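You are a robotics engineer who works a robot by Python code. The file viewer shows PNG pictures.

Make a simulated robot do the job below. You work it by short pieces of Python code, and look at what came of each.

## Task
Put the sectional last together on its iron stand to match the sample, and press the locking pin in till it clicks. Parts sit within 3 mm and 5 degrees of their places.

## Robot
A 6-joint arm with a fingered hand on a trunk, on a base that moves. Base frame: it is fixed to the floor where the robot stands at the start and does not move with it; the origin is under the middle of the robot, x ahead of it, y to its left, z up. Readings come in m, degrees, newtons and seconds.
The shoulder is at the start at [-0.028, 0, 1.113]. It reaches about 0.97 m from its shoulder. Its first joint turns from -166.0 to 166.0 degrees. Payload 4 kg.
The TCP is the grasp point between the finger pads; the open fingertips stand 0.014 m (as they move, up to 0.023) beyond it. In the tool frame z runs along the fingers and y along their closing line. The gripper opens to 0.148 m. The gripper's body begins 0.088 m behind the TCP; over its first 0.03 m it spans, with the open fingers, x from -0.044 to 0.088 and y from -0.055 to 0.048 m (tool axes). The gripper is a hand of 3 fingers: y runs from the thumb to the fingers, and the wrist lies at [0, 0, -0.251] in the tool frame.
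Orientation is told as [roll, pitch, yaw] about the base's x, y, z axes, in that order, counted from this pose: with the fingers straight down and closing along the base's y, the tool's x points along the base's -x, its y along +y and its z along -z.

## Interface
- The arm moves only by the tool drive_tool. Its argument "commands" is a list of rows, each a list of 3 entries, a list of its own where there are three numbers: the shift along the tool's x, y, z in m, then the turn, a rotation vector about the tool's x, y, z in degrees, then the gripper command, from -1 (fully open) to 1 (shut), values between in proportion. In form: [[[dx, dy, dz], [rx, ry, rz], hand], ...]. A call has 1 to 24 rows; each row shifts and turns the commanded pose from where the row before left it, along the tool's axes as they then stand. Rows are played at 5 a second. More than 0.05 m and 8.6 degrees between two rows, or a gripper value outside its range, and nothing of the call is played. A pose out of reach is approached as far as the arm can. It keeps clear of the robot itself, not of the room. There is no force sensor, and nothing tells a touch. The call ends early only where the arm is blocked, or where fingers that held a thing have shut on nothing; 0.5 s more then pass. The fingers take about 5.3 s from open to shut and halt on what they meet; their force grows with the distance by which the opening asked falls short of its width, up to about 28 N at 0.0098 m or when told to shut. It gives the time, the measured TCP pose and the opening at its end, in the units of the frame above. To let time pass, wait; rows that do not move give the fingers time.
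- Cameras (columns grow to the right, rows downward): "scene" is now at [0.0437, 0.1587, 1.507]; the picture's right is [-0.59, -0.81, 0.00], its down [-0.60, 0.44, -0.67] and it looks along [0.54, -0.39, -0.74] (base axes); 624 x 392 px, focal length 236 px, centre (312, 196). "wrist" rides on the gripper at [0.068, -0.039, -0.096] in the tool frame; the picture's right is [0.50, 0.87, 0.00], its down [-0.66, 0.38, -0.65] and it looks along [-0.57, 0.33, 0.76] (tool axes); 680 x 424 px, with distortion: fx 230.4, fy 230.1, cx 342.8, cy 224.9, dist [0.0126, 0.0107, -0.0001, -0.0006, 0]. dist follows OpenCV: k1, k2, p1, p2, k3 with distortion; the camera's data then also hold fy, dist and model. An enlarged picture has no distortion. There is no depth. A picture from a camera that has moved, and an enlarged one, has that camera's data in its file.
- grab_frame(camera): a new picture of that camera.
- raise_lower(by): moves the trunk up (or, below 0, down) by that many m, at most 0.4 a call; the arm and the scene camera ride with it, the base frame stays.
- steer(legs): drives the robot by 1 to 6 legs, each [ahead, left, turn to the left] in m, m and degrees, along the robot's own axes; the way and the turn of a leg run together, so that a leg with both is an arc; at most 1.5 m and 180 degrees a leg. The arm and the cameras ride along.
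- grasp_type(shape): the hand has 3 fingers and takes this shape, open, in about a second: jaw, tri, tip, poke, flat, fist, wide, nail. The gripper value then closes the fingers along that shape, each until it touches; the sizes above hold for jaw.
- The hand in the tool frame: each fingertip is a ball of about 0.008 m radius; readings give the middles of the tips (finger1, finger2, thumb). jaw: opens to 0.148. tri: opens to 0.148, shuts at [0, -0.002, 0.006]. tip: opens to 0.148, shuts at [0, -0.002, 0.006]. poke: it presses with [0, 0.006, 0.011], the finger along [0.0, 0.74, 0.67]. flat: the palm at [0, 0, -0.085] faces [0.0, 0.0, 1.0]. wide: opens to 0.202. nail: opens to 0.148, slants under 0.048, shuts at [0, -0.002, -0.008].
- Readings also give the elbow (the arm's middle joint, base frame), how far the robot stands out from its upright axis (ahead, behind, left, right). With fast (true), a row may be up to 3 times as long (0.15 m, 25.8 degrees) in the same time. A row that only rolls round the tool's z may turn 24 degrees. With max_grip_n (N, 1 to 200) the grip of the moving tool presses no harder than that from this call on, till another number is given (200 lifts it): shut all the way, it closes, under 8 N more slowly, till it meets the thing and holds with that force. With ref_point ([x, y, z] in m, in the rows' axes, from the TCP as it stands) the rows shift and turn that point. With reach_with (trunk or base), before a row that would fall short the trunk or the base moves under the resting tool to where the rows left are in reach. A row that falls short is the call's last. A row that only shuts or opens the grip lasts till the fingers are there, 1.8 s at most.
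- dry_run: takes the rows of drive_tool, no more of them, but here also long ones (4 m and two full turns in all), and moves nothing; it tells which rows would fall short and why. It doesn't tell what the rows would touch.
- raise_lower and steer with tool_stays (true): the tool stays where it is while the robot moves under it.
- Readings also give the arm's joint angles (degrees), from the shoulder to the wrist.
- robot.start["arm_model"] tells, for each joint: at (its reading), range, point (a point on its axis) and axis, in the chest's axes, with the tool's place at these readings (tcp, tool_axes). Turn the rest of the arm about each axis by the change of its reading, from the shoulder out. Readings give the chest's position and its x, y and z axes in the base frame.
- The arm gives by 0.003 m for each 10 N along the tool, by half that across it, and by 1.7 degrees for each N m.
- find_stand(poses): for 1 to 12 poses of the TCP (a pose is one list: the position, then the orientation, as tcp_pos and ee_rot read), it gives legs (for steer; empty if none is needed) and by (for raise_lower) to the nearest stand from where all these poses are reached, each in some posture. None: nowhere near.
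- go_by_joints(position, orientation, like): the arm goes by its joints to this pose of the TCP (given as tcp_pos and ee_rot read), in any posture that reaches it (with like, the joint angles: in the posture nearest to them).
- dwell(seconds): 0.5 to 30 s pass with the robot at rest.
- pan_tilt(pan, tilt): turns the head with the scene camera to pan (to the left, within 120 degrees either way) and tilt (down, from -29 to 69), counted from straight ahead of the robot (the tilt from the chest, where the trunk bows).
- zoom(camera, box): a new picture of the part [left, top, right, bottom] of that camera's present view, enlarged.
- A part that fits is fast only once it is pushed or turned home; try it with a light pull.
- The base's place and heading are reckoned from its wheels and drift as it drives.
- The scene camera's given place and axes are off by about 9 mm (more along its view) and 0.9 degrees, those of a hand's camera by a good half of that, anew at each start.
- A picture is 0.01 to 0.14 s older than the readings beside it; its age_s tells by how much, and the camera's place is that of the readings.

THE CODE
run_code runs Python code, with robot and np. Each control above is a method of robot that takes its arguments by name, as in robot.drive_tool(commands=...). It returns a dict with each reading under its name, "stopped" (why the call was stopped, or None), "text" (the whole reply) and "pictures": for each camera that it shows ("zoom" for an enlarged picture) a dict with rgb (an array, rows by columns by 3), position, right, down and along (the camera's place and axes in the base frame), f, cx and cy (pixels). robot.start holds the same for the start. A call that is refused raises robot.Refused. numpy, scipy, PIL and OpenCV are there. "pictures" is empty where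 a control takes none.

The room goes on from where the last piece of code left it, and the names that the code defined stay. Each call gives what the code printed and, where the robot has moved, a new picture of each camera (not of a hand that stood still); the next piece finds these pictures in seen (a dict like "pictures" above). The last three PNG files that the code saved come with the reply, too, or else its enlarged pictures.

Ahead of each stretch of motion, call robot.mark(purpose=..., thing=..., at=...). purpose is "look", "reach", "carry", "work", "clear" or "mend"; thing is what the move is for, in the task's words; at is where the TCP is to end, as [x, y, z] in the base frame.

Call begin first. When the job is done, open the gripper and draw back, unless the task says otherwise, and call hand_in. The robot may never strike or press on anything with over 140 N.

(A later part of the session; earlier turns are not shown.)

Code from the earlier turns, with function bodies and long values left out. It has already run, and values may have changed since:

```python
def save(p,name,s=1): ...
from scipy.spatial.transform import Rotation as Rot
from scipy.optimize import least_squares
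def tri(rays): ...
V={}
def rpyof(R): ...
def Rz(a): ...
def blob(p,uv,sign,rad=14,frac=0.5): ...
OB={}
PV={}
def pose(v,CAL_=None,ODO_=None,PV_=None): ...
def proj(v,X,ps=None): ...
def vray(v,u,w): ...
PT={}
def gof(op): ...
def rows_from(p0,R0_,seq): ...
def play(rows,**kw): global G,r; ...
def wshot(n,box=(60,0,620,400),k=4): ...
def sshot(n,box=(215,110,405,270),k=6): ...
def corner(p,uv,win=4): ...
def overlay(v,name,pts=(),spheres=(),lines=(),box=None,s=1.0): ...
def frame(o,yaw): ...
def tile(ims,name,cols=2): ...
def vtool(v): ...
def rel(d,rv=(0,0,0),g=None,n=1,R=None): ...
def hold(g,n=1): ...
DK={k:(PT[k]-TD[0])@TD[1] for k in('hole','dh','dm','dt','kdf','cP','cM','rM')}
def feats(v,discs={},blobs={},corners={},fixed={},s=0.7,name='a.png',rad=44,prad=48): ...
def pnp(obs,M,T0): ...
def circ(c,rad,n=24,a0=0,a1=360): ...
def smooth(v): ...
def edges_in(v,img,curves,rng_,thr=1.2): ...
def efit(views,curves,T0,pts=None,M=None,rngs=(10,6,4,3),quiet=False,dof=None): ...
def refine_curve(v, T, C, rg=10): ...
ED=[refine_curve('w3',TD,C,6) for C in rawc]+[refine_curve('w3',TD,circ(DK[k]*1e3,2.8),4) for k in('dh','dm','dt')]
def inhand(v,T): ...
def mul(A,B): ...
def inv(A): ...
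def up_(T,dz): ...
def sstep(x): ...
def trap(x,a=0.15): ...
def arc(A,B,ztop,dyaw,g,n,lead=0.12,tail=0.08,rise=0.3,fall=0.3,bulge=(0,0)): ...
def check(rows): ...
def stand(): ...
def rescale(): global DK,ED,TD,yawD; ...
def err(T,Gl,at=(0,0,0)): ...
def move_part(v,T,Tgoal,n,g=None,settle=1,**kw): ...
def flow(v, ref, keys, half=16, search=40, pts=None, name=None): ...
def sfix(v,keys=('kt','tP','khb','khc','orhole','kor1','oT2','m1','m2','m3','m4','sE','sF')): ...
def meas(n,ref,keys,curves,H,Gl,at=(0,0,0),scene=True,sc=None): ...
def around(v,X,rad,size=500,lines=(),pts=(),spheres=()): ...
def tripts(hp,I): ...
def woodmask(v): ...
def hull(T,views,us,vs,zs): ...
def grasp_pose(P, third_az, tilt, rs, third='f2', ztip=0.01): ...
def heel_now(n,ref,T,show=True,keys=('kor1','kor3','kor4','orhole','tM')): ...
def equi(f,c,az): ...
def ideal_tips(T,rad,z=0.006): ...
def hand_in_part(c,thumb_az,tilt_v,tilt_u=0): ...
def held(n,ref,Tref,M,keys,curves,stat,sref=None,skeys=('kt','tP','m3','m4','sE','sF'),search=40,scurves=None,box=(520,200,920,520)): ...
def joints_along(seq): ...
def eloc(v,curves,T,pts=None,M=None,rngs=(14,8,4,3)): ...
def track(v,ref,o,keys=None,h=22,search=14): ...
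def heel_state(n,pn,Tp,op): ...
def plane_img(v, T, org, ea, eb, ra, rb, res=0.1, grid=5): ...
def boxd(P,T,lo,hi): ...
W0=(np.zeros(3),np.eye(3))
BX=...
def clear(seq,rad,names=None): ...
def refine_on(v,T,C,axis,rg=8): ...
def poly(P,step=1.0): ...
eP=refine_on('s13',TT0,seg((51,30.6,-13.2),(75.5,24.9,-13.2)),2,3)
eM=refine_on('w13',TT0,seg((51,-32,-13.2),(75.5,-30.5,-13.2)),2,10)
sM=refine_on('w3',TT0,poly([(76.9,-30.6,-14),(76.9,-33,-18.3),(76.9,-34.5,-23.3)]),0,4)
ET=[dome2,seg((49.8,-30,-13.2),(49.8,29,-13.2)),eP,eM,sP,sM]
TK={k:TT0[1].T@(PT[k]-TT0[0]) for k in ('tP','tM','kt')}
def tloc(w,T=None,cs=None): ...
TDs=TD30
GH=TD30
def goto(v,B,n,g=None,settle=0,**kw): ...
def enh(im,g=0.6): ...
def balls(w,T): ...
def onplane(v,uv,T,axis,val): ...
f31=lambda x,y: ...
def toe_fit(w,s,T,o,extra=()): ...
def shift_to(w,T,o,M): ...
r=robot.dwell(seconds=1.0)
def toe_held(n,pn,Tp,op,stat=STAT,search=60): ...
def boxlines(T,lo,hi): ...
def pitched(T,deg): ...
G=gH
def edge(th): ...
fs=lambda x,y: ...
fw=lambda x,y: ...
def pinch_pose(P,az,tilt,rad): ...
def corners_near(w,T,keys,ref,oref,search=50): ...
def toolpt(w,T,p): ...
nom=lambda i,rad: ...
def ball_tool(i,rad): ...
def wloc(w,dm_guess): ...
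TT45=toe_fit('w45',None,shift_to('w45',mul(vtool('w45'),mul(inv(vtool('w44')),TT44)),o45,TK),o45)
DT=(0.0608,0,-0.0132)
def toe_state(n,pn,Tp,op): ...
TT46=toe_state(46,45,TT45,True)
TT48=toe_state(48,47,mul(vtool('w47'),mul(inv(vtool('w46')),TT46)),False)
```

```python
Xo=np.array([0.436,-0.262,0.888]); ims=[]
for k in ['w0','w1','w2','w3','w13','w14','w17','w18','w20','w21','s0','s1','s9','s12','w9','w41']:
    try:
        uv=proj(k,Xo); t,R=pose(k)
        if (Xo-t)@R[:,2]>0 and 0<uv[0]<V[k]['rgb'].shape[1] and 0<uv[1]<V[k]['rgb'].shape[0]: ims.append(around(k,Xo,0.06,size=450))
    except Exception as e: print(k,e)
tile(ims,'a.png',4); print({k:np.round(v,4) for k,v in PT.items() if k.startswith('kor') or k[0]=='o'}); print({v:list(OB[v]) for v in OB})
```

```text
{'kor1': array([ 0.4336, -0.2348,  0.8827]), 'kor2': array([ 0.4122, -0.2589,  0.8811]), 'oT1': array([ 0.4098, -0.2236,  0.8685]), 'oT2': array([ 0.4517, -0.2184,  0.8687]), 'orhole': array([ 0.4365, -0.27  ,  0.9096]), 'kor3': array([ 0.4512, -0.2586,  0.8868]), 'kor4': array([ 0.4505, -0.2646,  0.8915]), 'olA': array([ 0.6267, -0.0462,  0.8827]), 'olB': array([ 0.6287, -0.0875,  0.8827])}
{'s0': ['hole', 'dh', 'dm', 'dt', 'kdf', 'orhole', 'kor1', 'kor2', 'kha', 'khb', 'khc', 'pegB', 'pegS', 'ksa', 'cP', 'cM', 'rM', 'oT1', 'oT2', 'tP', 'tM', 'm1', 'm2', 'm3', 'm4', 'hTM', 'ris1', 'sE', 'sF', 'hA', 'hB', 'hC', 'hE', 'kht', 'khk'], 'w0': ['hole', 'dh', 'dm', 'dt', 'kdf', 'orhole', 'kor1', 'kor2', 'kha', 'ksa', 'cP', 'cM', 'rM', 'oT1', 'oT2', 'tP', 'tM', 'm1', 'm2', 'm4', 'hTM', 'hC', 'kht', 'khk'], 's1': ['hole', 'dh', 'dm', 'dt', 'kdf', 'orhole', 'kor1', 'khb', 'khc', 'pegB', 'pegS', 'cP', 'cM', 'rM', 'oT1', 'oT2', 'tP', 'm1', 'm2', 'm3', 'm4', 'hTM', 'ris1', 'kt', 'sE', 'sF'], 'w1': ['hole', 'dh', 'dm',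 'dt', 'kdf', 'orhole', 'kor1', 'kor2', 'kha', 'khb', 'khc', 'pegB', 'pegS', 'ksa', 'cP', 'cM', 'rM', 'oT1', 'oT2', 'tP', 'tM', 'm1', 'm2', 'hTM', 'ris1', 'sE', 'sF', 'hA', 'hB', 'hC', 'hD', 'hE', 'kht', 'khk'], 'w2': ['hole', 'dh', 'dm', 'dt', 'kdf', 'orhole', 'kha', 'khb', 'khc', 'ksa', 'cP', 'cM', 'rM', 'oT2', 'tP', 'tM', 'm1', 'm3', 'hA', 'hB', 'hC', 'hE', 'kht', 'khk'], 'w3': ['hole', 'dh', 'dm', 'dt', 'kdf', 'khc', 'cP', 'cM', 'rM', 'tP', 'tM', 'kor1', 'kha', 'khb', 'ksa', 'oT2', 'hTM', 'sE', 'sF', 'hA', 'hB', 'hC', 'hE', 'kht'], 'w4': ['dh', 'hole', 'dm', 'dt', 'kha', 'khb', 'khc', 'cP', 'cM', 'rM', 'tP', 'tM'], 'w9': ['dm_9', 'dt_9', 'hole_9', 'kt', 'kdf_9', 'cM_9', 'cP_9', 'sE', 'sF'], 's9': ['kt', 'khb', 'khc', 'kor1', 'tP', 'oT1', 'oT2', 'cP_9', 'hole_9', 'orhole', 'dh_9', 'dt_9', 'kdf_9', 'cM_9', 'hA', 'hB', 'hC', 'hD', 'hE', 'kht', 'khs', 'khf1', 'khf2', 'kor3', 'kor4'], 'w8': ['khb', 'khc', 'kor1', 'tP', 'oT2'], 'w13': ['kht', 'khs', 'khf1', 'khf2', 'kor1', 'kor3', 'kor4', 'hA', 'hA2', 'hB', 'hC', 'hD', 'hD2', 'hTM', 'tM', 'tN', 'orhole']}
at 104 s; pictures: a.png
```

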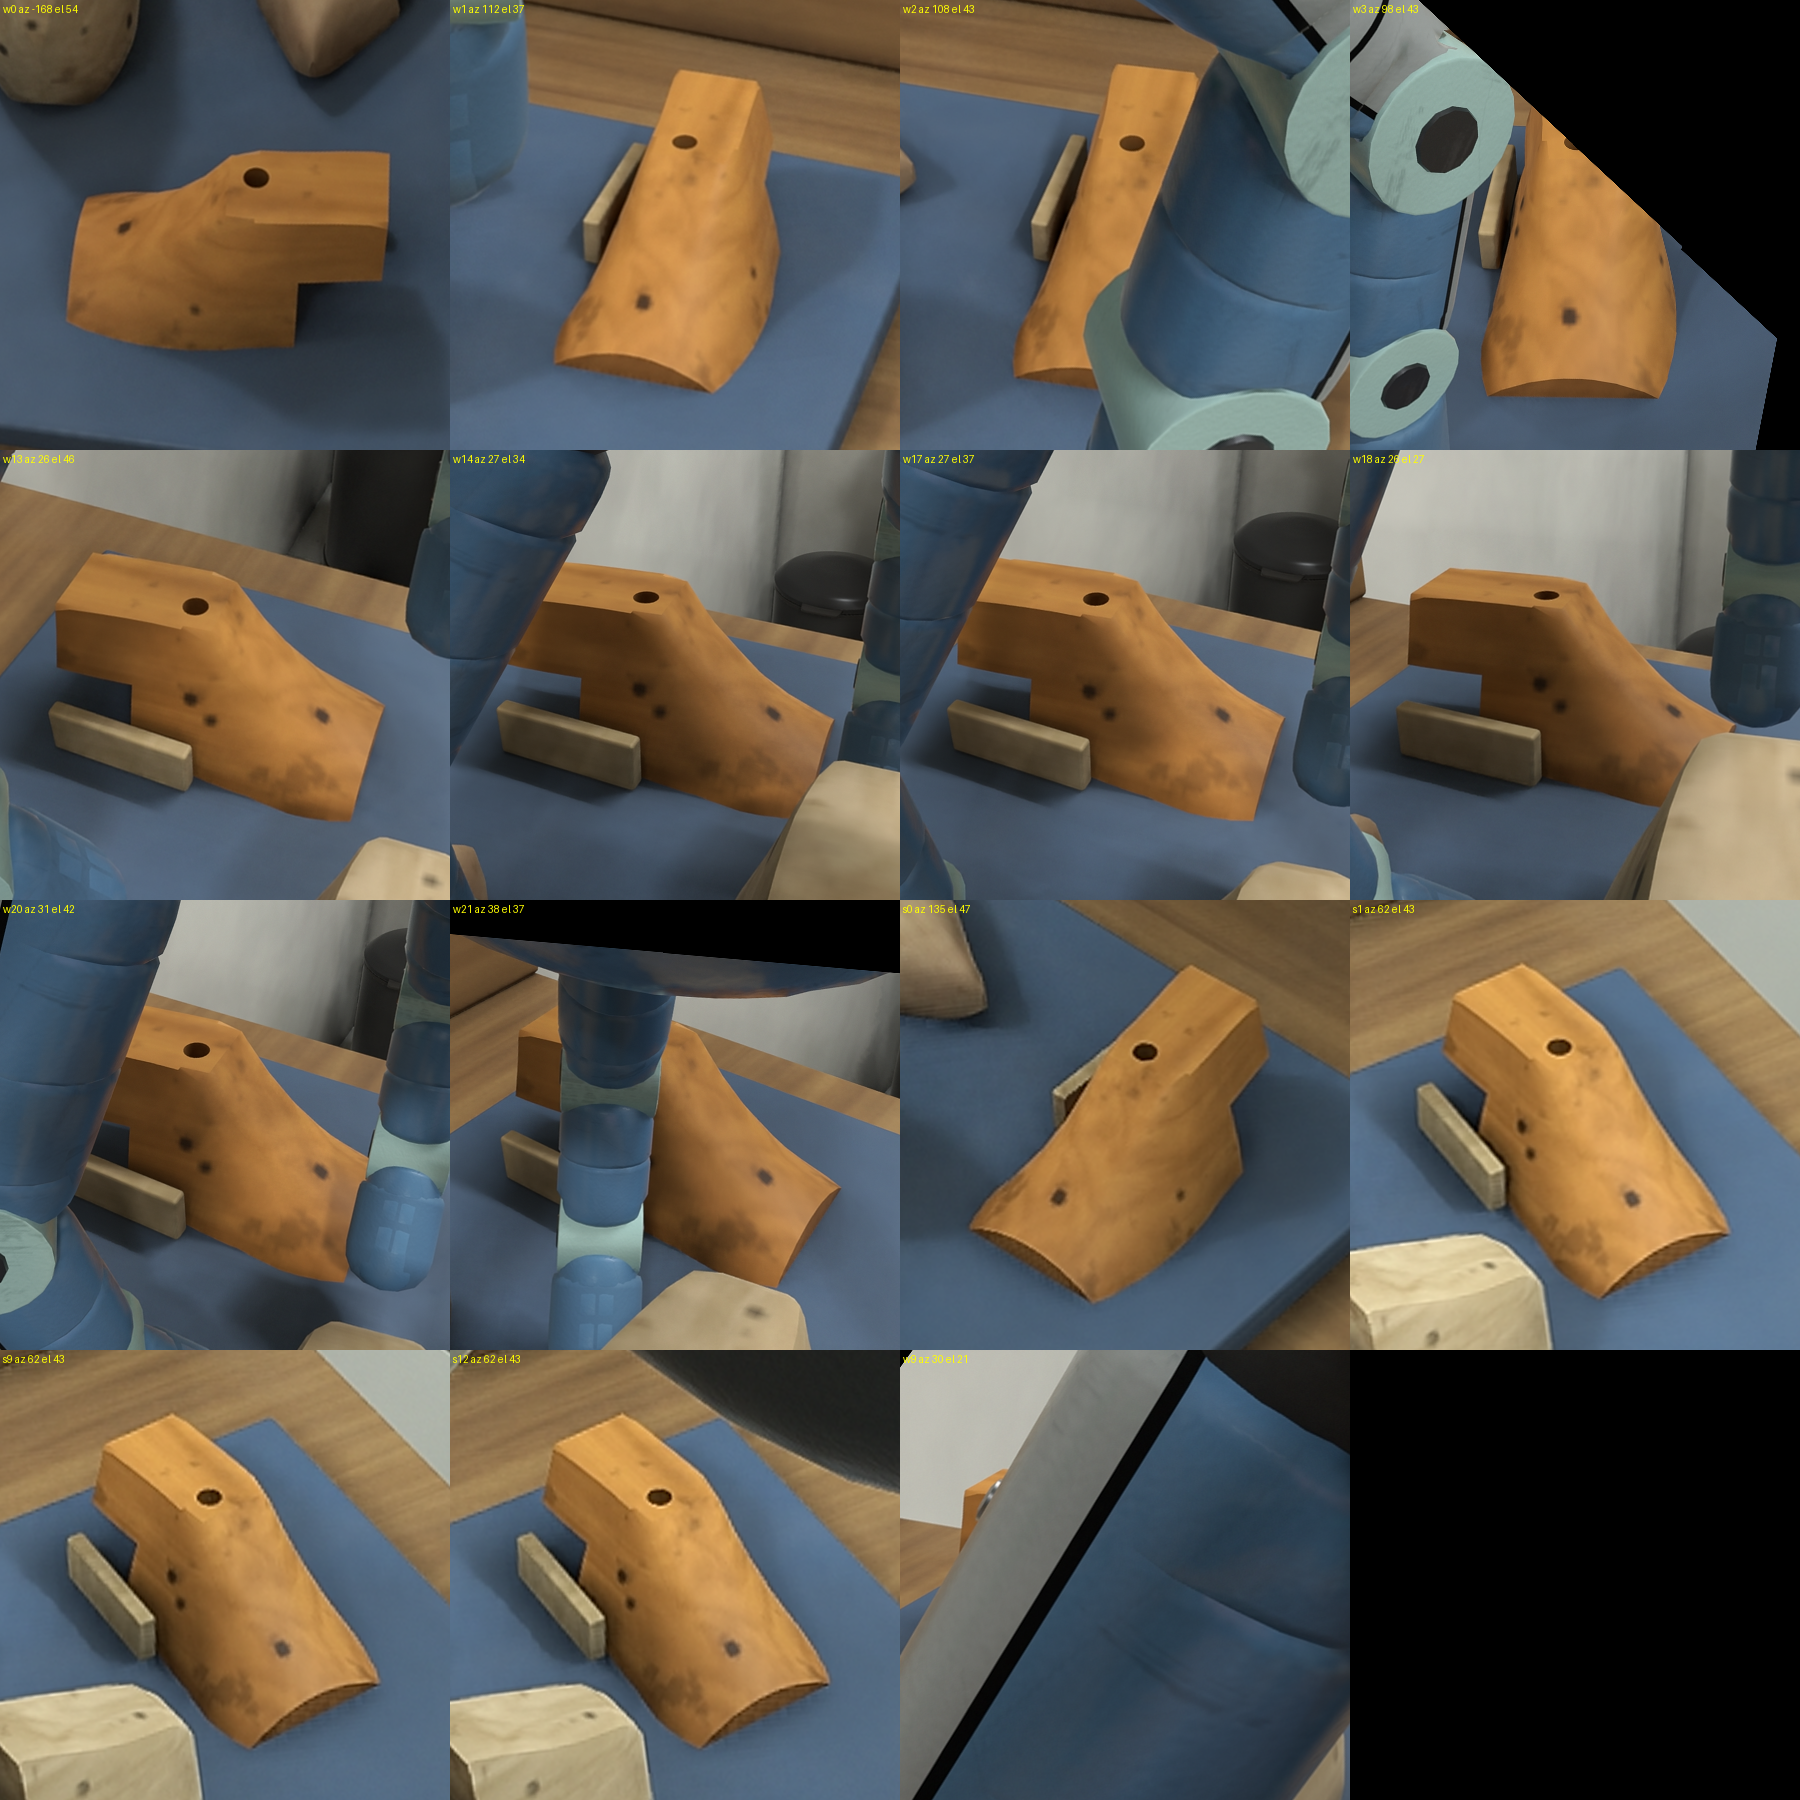

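```python
names=['w0','w1','w2','w3','w13','w14','w17','w18','w20','w21','s0','s1','s9','s12','w9']
def at(name,x,y): i=names.index(name); return name,ims[i].back(x-450*(i%4),y-450*(i//4))
pk={'oRP':[at('w0',387,222),at('w1',755,81),at('s0',1256,1000),at('s9',173,1414),at('w13',93,553),at('w18',1450,569)],
    'oRM':[at('w0',390,154),at('w1',680,70),at('s0',1190,965),at('s9',106,1445),at('w13',57,603),at('w18',1411,595)],
    'oBP':[at('w0',382,280),at('s0',1269,1056)],'oBM':[at('w13',57,667),at('s9',93,1503),at('w18',1408,664),at('w21',516,1097)],
    'oNP':[at('w0',298,284),at('s0',1230,1104),at('w1',765,184)],'oNM':[at('w13',132,685),at('w18',1482,675),at('s9',137,1541),at('w20',129,1127)],
    'oCP':[at('w0',294,347),at('s0',1243,1168),at('w1',780,250)],
    'slF':[at('w13',191,746),at('w18',1541,731),at('s9',155,1619),at('w1',597,220)],'slR':[at('w13',56,702),at('w18',1402,703),at('s9',81,1533),at('w1',647,144)]}
d=PT['oT1']-PT['oT2']; TO0=frame([PT['orhole'][0],PT['orhole'][1],0.8684],np.degrees(np.arctan2(-d[0],d[1]))); print(Rot.from_matrix(TO0[1]).as_euler('xyz',degrees=True))
OK_={}
for k,l in pk.items():
    X,res=tri([vray(v,*uv) for v,uv in l]); PT[k]=X; print(k,np.round(TO0[1].T@(X-TO0[0])*1e3,1),np.round(np.array(res)*1e3,1))
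for k in list(pk)[:7]+['orhole','oT1','oT2','kor1','kor2','kor3','kor4']: OK_[k]=TO0[1].T@(PT[k]-TO0[0])
print({k:np.round(v*1e3,1).tolist() for k,v in OK_.items()}); print(PT['ris1'],r['stands out'],r['trunk travel left (down, up)'])
tile([plane_img(v,TO0,(0,vv,0),(1,0,0),(0,0,1),(-40,55),(-5,50),res=0.11) for v,vv in (('w18',2),('w0',2),('w14',2),('w13',2))],'a.png',2)
```

```text
[ 0.      0.     97.0731]
oRP [-33.6  11.2  41.1] [0.2 0.4 0.3 0.2 0.1 0.4]
oRM [-33.6 -10.5  41.1] [0.3 0.1 0.1 0.2 0.3 0.4]
oBP [-33.8  16.4  22.9] [0.1 0.1]
oBM [-33.7 -15.2  22.7] [0.2 0.3 0.2 0.3]
oNP [-12.4  19.2  23. ] [0.1 0.3 0.2]
oNM [-12.6 -14.9  23.2] [0.2 0.3 0.6 0.2]
oCP [-12.5  24.2   1. ] [0.4 0.3 0.1]
slF [  6.8 -22.8  15.1] [0.2 0.5 0.5 0.7]
slR [-33.2 -20.1  14.3] [0.2 0.5 0.4 0.4]
{'oRP': [-33.6, 11.2, 41.1], 'oRM': [-33.6, -10.5, 41.1], 'oBP': [-33.8, 16.4, 22.9], 'oBM': [-33.7, -15.2, 22.7], 'oNP': [-12.4, 19.2, 23.0], 'oNM': [-12.6, -14.9, 23.2], 'oCP': [-12.5, 24.2, 1.0], 'orhole': [0.0, 0.0, 41.2], 'oT1': [49.3, 20.8, 0.1], 'oT2': [49.3, -21.5, 0.3], 'kor1': [35.3, -1.4, 14.3], 'kor2': [14.0, 22.7, 12.7], 'kor3': [9.5, -15.9, 18.4], 'kor4': [3.6, -14.6, 23.1]}
[ 0.3512 -0.408   0.8579] [0.499, 0.285, 0.354, 0.26] [-0.264, 0.053]
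at 104 s; pictures: a.png
```

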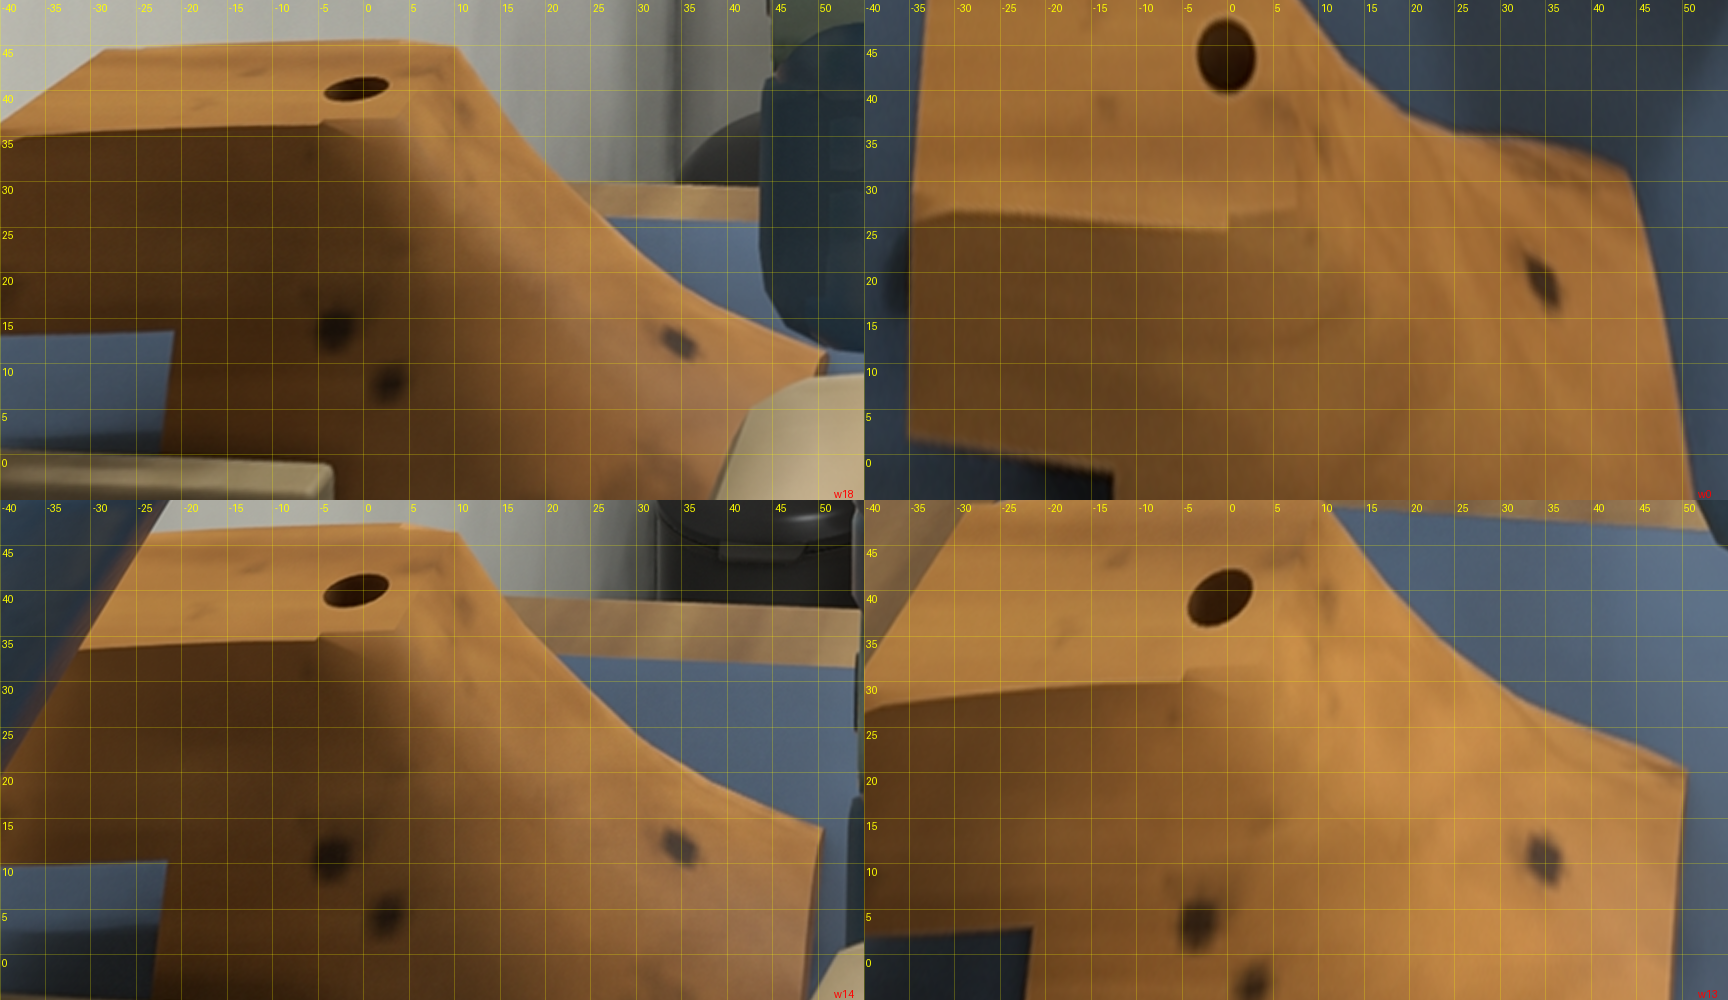

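```python
BX['slat']=(TO0,(-35,-24,0),(8,-18.5,15.2)); BX['decoy']=(W0,(495,-325,860),(575,-245,905)); BX['toe']=(GH,(50,-35,-28),(111,31,8)); BX['riser']=(W0,(300,-700,850),(950,-405,975))
BX['orTop']=(TO0,(-34,-15,0),(12,20,41.2))
for tilt in (0,6,10,14,18):
    HO=pinch_pose(np.array([-0.001,0.0026,0.0258]),1,tilt,0.0265); GO=mul(TO0,HO); print(tilt,np.round(GO[0],4),np.round(rpyof(GO[1]),1))
    A=vtool('w48'); seq=arc(A,up_(GO,0.03),0.985,-80,0,20,lead=0.2,tail=0.06,rise=0.36,fall=0.36); joints_along(seq+[GO])
    t_=robot.dry_run(commands=rows_from(*A,seq+[(*GO,0)]))['text']; print(t_[:300])
```

```text
0 [ 0.4322 -0.2569  0.9046] [ 0.   0.  68.1]
min [-15.9  19.3   0.   59.2 -25.3  45.   64.3   0. ] max [ 14.958  49.486   0.    110.02    2.366  65.989  98.53    0.   ] end [14.9 49.5  0.  60.4  2.4 62.2 98.5  0. ]
every row is in reach
fingertips at the last pose, as now bent (base frame): [[0.4, -0.281, 0.897], [0.428, -0.23, 0.9], [0.468, -0.272, 0.898]]
6 [ 0.4324 -0.258   0.906 ] [ 3.  -5.2 67.9]
min [-15.9  19.4   0.   47.8 -25.3  45.   64.2   0. ] max [ 14.136  54.93    0.    110.02   -0.036  77.111 100.311   0.   ] end [ 14.   54.9   0.   49.2  -0.   73.6 100.3   0. ]
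every row is in reach
fingertips at the last pose, as now bent (base frame): [[0.4, -0.281, 0.897], [0.428, -0.231, 0.905], [0.469, -0.272, 0.897]]
10 [ 0.4325 -0.2589  0.9069] [ 5.  -8.6 67.7]
min [-15.9  19.5   0.   37.6 -25.3  45.   64.2   0. ] max [ 13.619  59.787   0.    110.02   -1.379  85.823 101.045   0.   ] end [ 13.5  59.8   0.   39.4  -1.4  82.2 101.    0. ]
every row is in reach
fingertips at the last pose, as now bent (base frame): [[0.4, -0.282, 0.897], [0.428, -0.232, 0.908], [0.469, -0.272, 0.897]]
14 [ 0.4326 -0.2598  0.9078] [  7.1 -12.1  67.3]
min [-15.9  19.5   0.   18.6 -25.3  45.   64.1   0. ] max [ 13.129  67.712   0.    110.02   -2.643  99.177 101.289   0.   ] end [ 13.   67.7   0.   23.5  -2.6  94.  101.3   0. ]
every row is in reach
fingertips at the last pose, as now bent (base frame): [[0.4, -0.282, 0.896], [0.429, -0.233, 0.91], [0.469, -0.272, 0.896]]
18 [ 0.4328 -0.2607  0.9085] [  9.2 -15.5  66.8]
min [-15.9  19.6   0.   12.1 -25.3  45.   64.    0. ] max [ 12.636  73.27    0.    110.02   -3.959 106.527 101.229   0.054] end [ 12.6  73.3   0.   12.1  -4.  101.  101.2   0. ]
would fall short: row 18 (row 18: the arm is stretched; short by 0.017 m and 4.0 degrees; the last pose is in reach with the trunk moved by 0.05 m; with reach_with the robot looks for a place from which the rows are in reach)
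fingertips at the last pose, as now bent (base frame): [[0.4, -0.282, 0.89
at 104 s; pictures: scene, wrist
```

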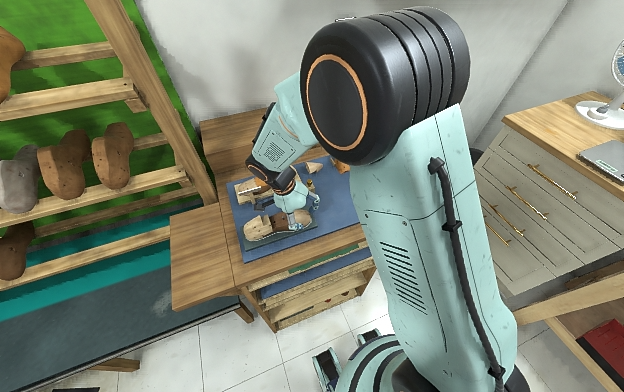

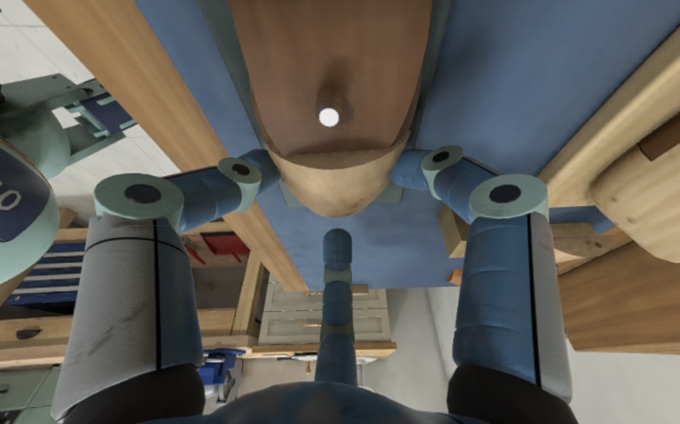

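```python
robot.mark(purpose='clear',thing='round toe of the last',at=[float(a) for a in vtool('w48')[0]+[0,0,0.05]])
play(hold(gof(0.074),1))
TT49=toe_state(49,48,TT48,False)
sshot('s49',(215,150,330,270)); PV['s49']=PV['s45'].copy()
overlay('s49','c.png',lines=[C@TDs[1].T+TDs[0] for C in [ED[3],ED[7],ED[9],sM]],pts=[TDs[1]@TK['kt']+TDs[0]],box=(240,300,640,540),s=3)
```

```text
t 104.9 tcp [0.6465, -0.0658, 0.9131] [8.7, -13.5, 149.0] open 0.074 stopped None 
 tips [[0.0408, 0.0228, 0.0058], [-0.0376, 0.0224, 0.0057], [-0.0001, -0.0465, 0.0059]] radii [46.7 43.8 46.5] 
 q [-15.7, 24.9, 0.0, 110.2, -25.6, 44.5, 67.6] chest [0.5705, 0.4172, 1.1176] {"joints allow a turn about the tool's z of": [100.0, -240.0]}
efit [ 0.7336 -0.0654  0.9106] [   0.        0.     -176.2155] n 87 inl 71 med 0.31
w49 eloc [0.7296 0.548  0.5372]
offset mm [-0.8364 -0.3506  0.029 ] deg [-0.1316  0.5517 -0.183 ]
efit [ 0.7322 -0.0652  0.9112] [   0.1038    0.924  -176.6265] n 53 inl 51 med 0.16
in hand [ 71.1782 -41.9661 -21.7983] [ 0.408  16.9105 33.4202]
offset mm [-0.6526 -0.2761 -0.7555] deg [-0.0459 -0.9286 -0.4119]
at 105 s; pictures: scene, wrist, a.png, b.png, c.png
```

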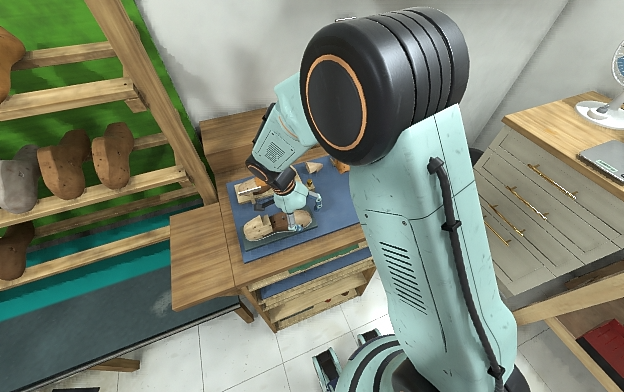

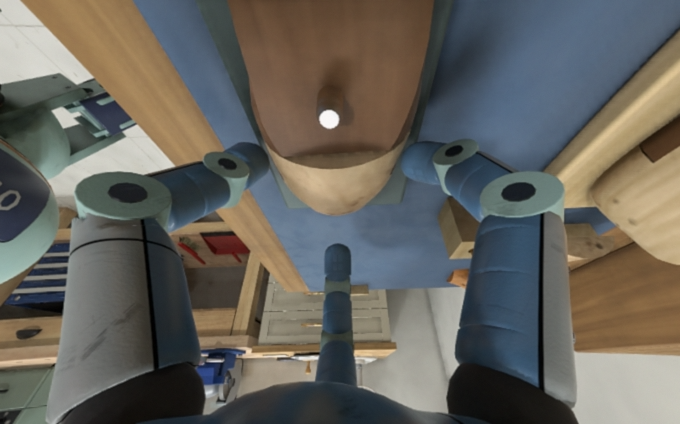

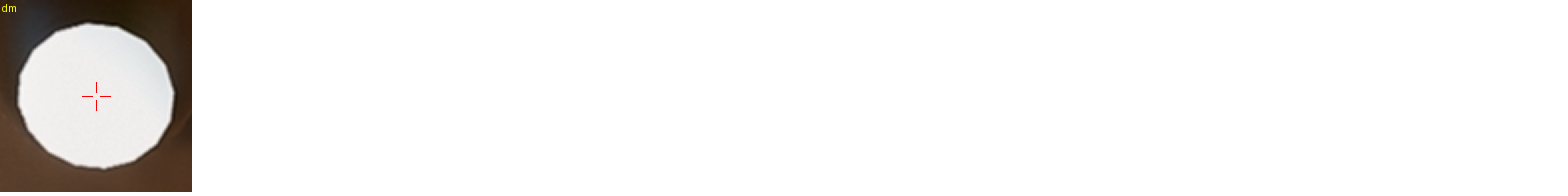

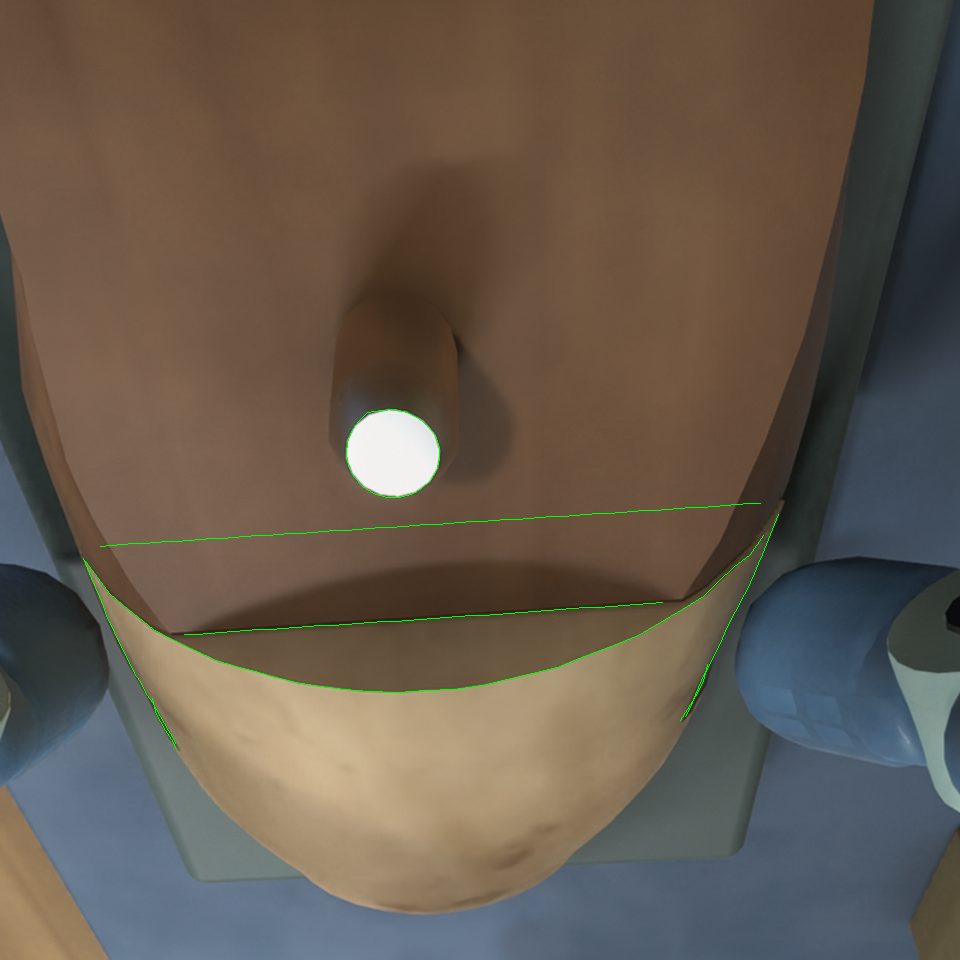

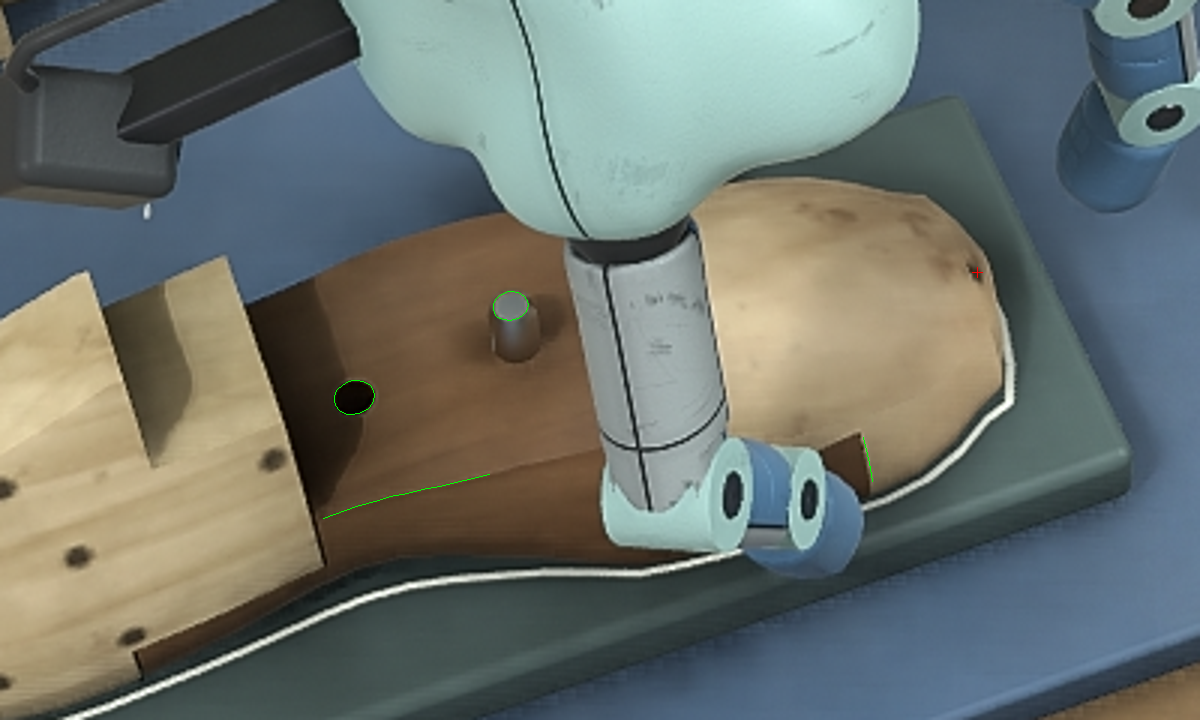

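```python
HO=pinch_pose(np.array([-0.001,0.0026,0.0258]),1,10,0.0265); GO=mul(TO0,HO)
A=vtool('w49'); g0=G; gO=gof(0.054)
seq=arc(A,up_(GO,0.028),0.978,-81,lambda u:g0+(gO-g0)*float(np.clip((u-0.3)/0.3,0,1)),21,lead=0.16,tail=0.06,rise=0.33,fall=0.34)
rads=np.array([(1-s_[2])*0.1481/4+0.008 for s_ in seq]); clear(seq,rads,['toe','pin','sample','decoy','slat','riser','orTop','heel']); rows=rows_from(*A,seq); check(rows); Q=joints_along(seq+[GO])
robot.mark(purpose='reach',thing='orange instep of the last',at=[float(a) for a in GO[0]])
play(rows)
wshot('w50'); sshot('s50'); sfix('s50',('m3','m4','sE','sF'))
overlay('w50','a.png',pts=[TO0[1]@p+TO0[0] for p in OK_.values()],s=0.7); save(V['s50'],'b.png')
```

```text
{'toe': (-3.4, 0), 'pin': (17.7, 7), 'sample': (9.7, 7), 'decoy': (25.8, 20), 'slat': (29.2, 20), 'riser': (47.5, 20), 'orTop': (8.5, 20), 'heel': (20.0, 0)}
21 rows; max step 0.022333258113686312 max turn 5.904107192928862
min [-15.8  20.2   0.   37.8 -25.4  44.8  64.9   0. ] max [ 13.624  59.767   0.    110.095  -1.372  85.553 101.033   0.   ] end [ 13.5  59.8   0.   39.4  -1.4  82.2 101.    0. ]
t 109.6 tcp [0.4317, -0.258, 0.9353] [5.1, -8.5, 67.6] open 0.0555 stopped None 
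 tips [[0.0298, 0.017, 0.0049], [-0.0304, 0.0171, 0.005], [0.0007, -0.035, 0.0052]] radii [34.3 34.9 35. ] 
 q [13.7, 58.0, 0.0, 38.6, -1.4, 84.9, 100.8] chest [0.5705, 0.4172, 1.1176] {"joints allow a turn about the tool's z of": [70.0, -270.0]}
s50 loc [-0.0961 -0.0106 -0.0552] [0.0057 0.0183 0.0078] {'m3': 0.3, 'm4': 0.1, 'sE': 0.1, 'sF': 0.1}
at 110 s; pictures: scene, wrist, a.png, b.png
```

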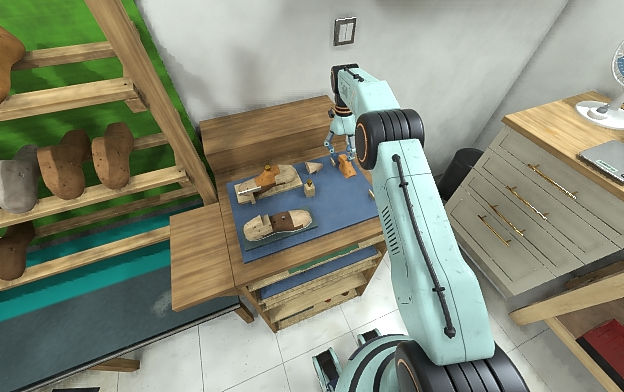

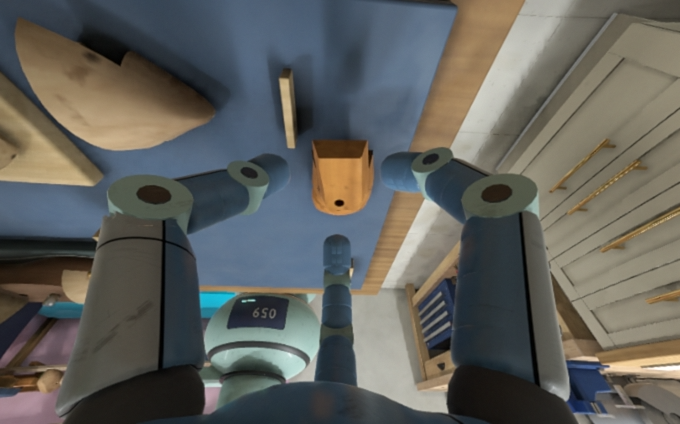

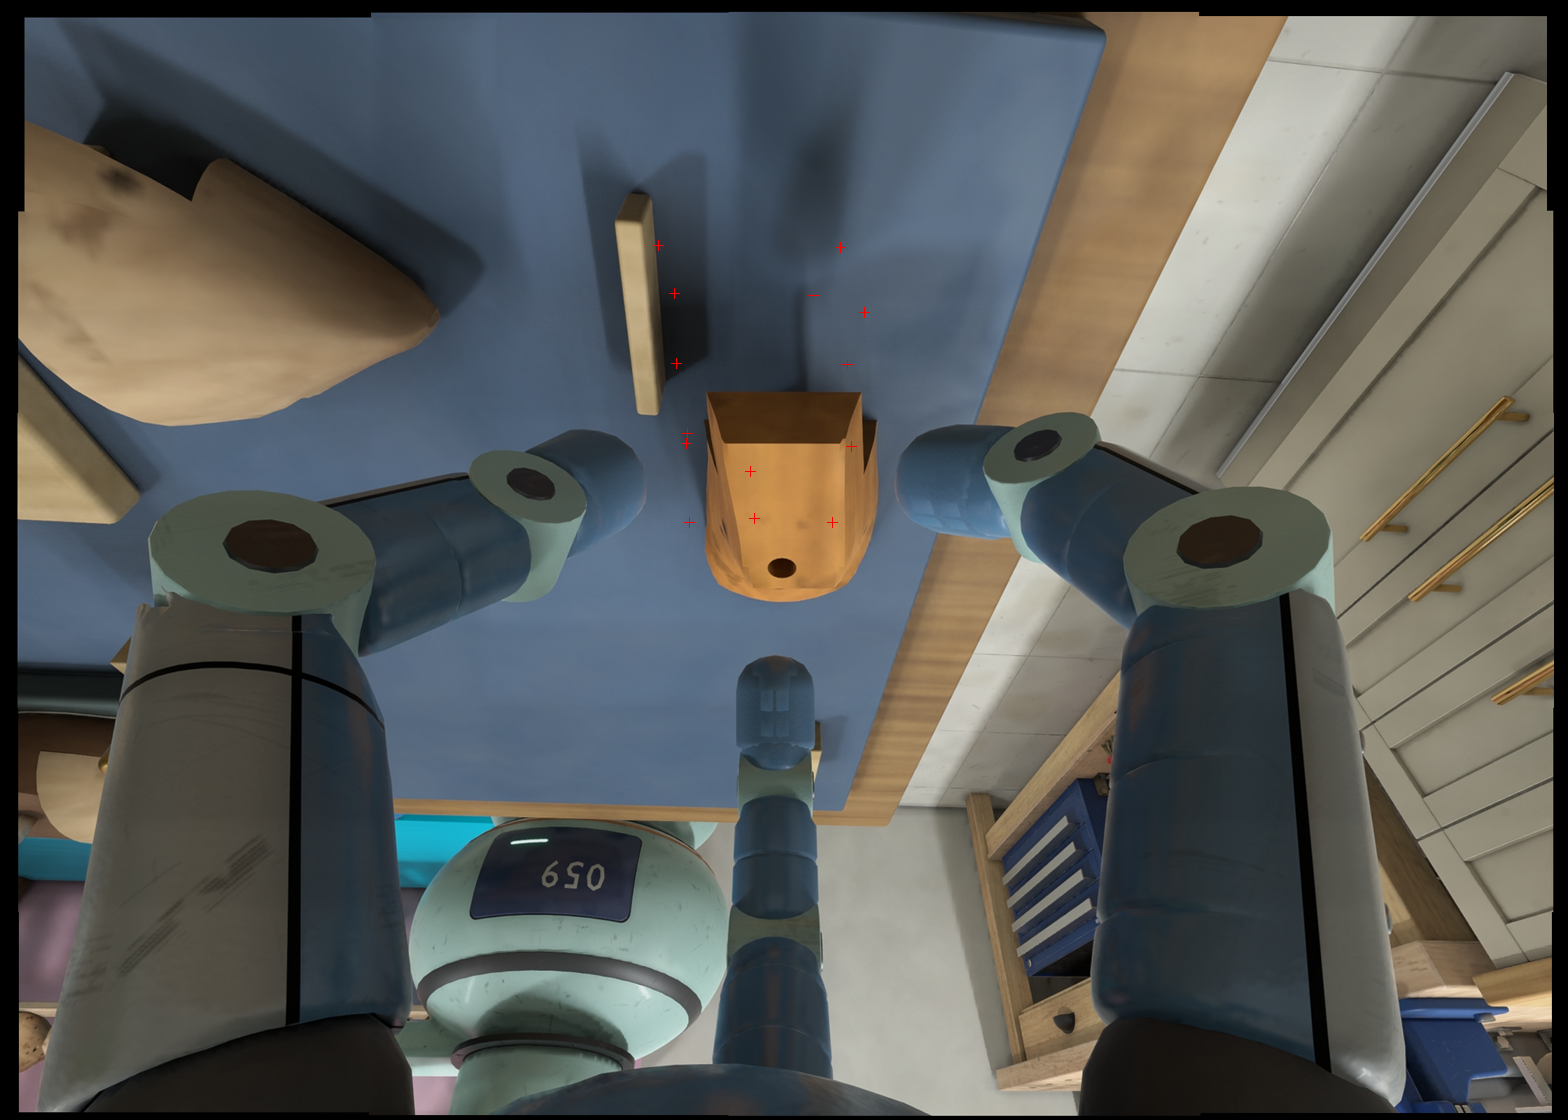

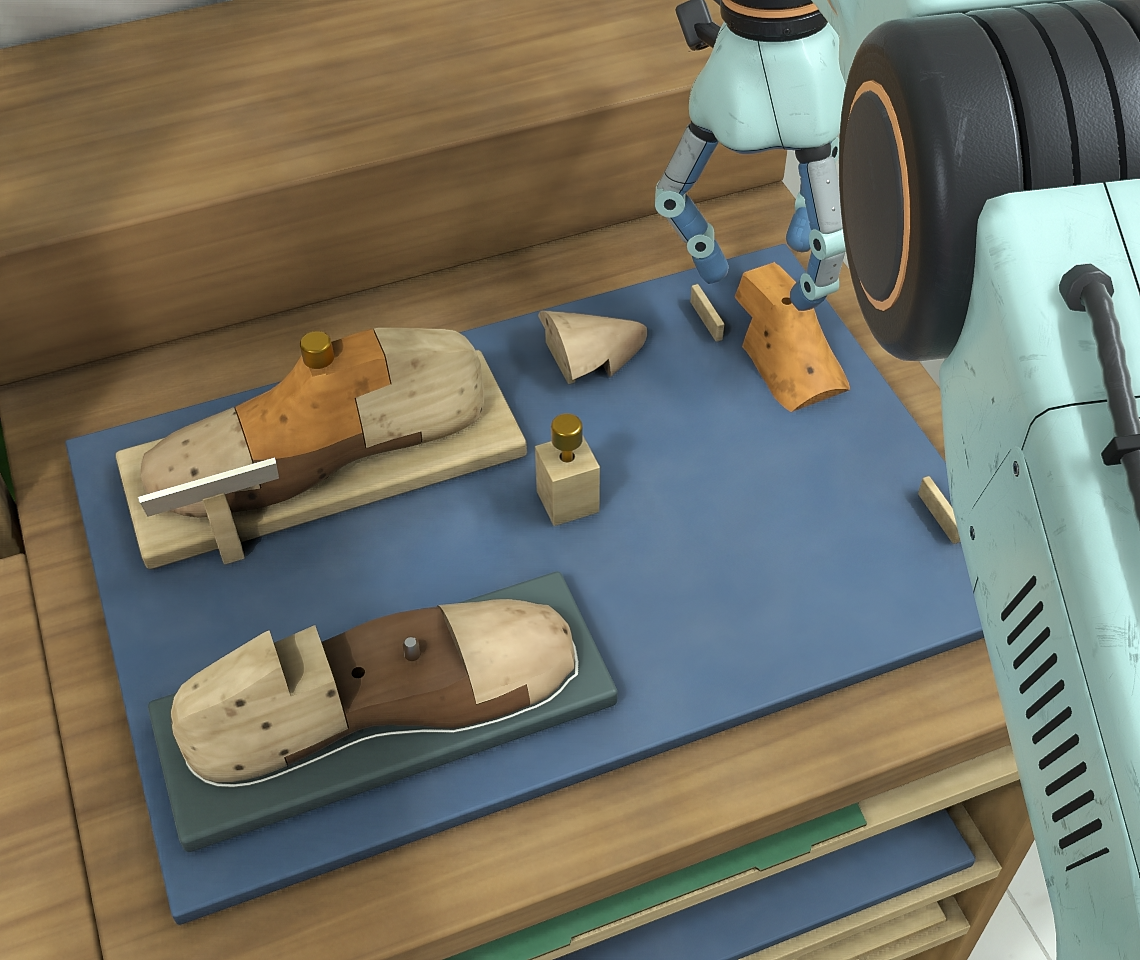

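```python
P_=[TO0[1]@p+TO0[0] for p in OK_.values()]; ims2=[]
for k in ['s13','s17','s20','s21','w21','w23','s23','s24','w24','s30','s32','s36','s37','s38','s41','w45','w49','s50']:
    ims2.append(around(k,Xo,0.08,size=300,pts=P_))
tile(ims2,'a.png',6)
```

```text
at 110 s; pictures: a.png
```

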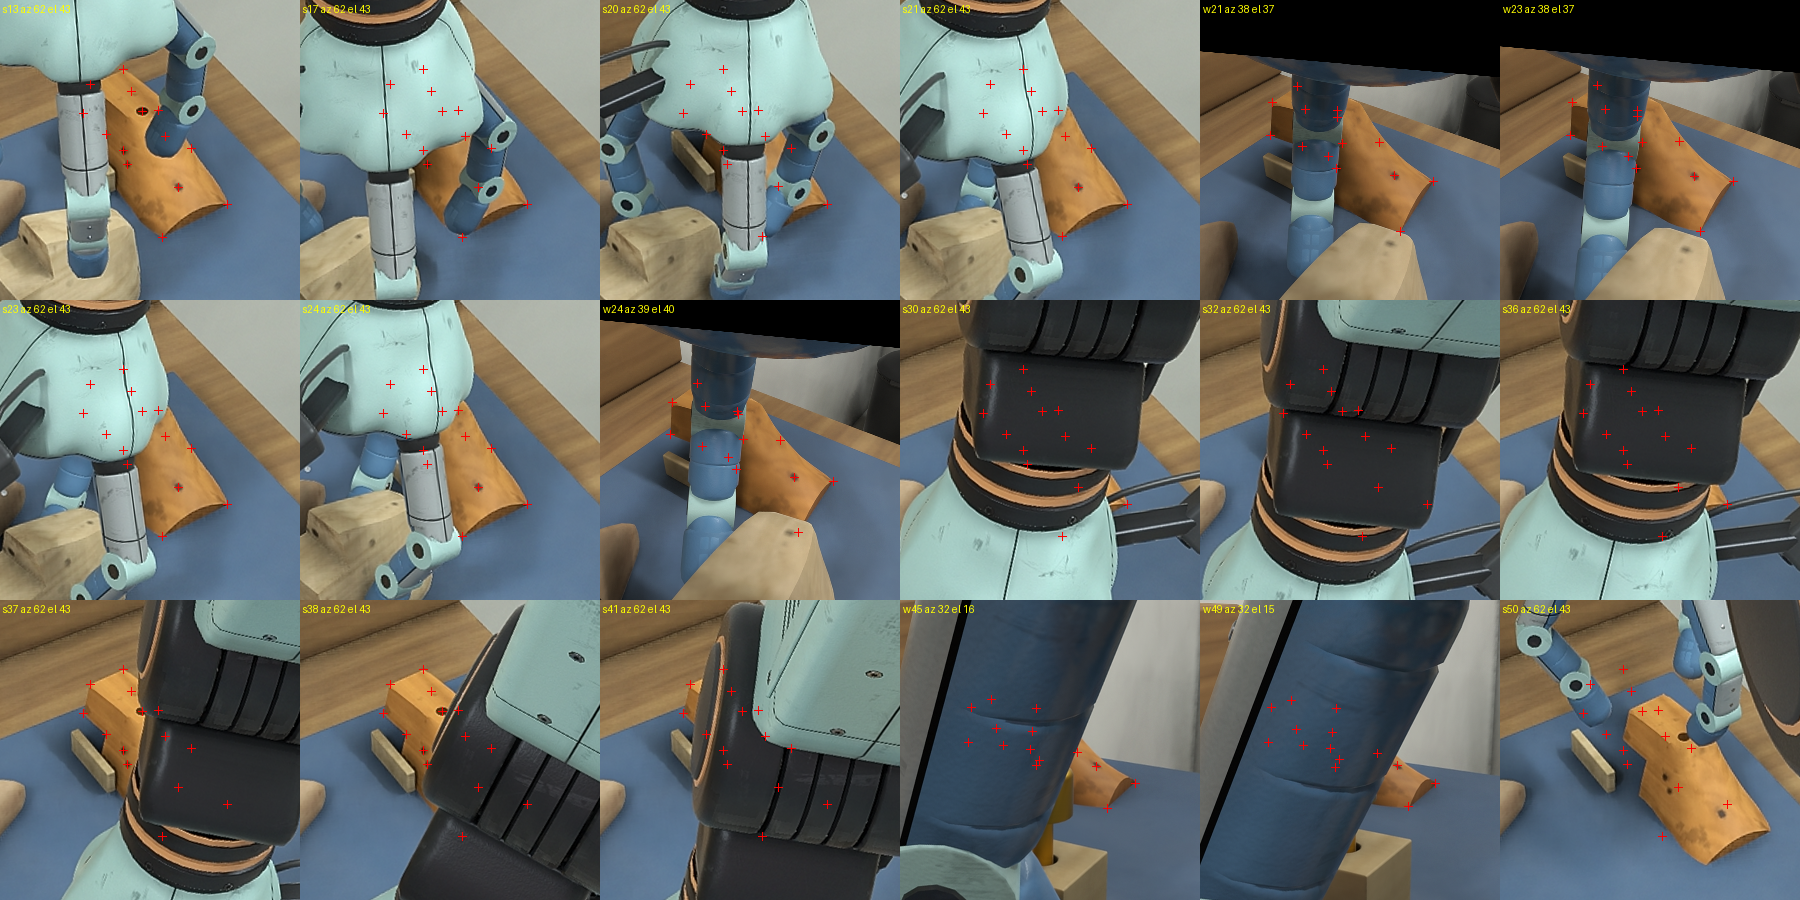

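```python
o50=feats('w50',blobs={'orhole':(782,568)},corners={'oBM':(706,393),'oBP':(862,393)},fixed={'oRM':(725,443),'oRP':(841,443),'oNP':(864,473),'oCP':(876,421)})
os_={k:blob(V['s50'],np.array(uv),-1,rad=7) for k,uv in {'kor1':(810,370),'kor3':(768,346),'kor4':(765,333)}.items()}; os_['oT1']=corner(V['s50'],np.array((849.,389))); os_['oT2']=corner(V['s50'],np.array((792.,411))); print(os_)
T=pnp({'w50':o50,'s50':os_},OK_,(TO0[0]+[-0.01,0.025,0],TO0[1]))
def fit_flat(obs,M,T0):
    it=[(v,k) for v in obs for k in obs[v] if k in M]; TT=lambda x:(T0[0]+[x[0],x[1],0],Rz(x[2]*1e3)@T0[1])
    s=least_squares(lambda x:np.concatenate([proj(v,TT(x)[1]@M[k]+TT(x)[0]-(x[3:] if v[0]=='w' else 0))-obs[v][k] for v,k in it]+[x[3:]/0.002]),np.zeros(6),x_scale=1e-3,loss='soft_l1')
    print(s.x*1e3,{k+v:round(float(np.hypot(*s.fun[2*i:2*i+2])),1) for i,(v,k) in enumerate(it)})
    for v in obs:
        if v[0]=='w': PV[v]=PV.get(v,np.zeros(6))+np.r_[s.x[3:],0,0,0]
    return TT(s.x)
TO1=fit_flat({'w50':o50,'s50':os_},OK_,TO0)
P_=[TO1[1]@p+TO1[0] for p in OK_.values()]
overlay('w50','b.png',pts=P_,box=(960,520,1300,900),s=3); overlay('s50','c.png',pts=P_,box=(680,230,880,430),s=4)
```

```text
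{'kor1': (np.float64(810.2074324324325), np.float64(370.456981981982)), 'kor3': (np.float64(768.4218085106382), np.float64(345.9728723404255)), 'kor4': (np.float64(766.1650696864111), np.float64(333.7312717770035)), 'oT1': (850.4008312562778, 388.89685715758543), 'oT2': (790.795655067484, 412.0461088490552)}
pnp [ 0.4268 -0.2427  0.8674] [-0.2896 -0.4429 98.028 ] {'orhole': 2.1, 'oBM': 2.1, 'oBP': 3.9, 'oRM': 1.0, 'oRP': 2.6, 'oNP': 2.5, 'oCP': 1.8, 'kor1': 1.2, 'kor3': 1.2, 'kor4': 1.2, 'oT1': 2.0, 'oT2': 0.9}
[-9.8949 27.8235  0.4381 -0.375   0.9957  0.9509] {'orholew50': 0.2, 'oBMw50': 3.0, 'oBPw50': 3.0, 'oRMw50': 0.4, 'oRPw50': 2.6, 'oNPw50': 2.7, 'oCPw50': 2.0, 'kor1s50': 0.3, 'kor3s50': 0.2, 'kor4s50': 0.2, 'oT1s50': 0.9, 'oT2s50': 0.4}
at 110 s; pictures: a.png, b.png, c.png
```

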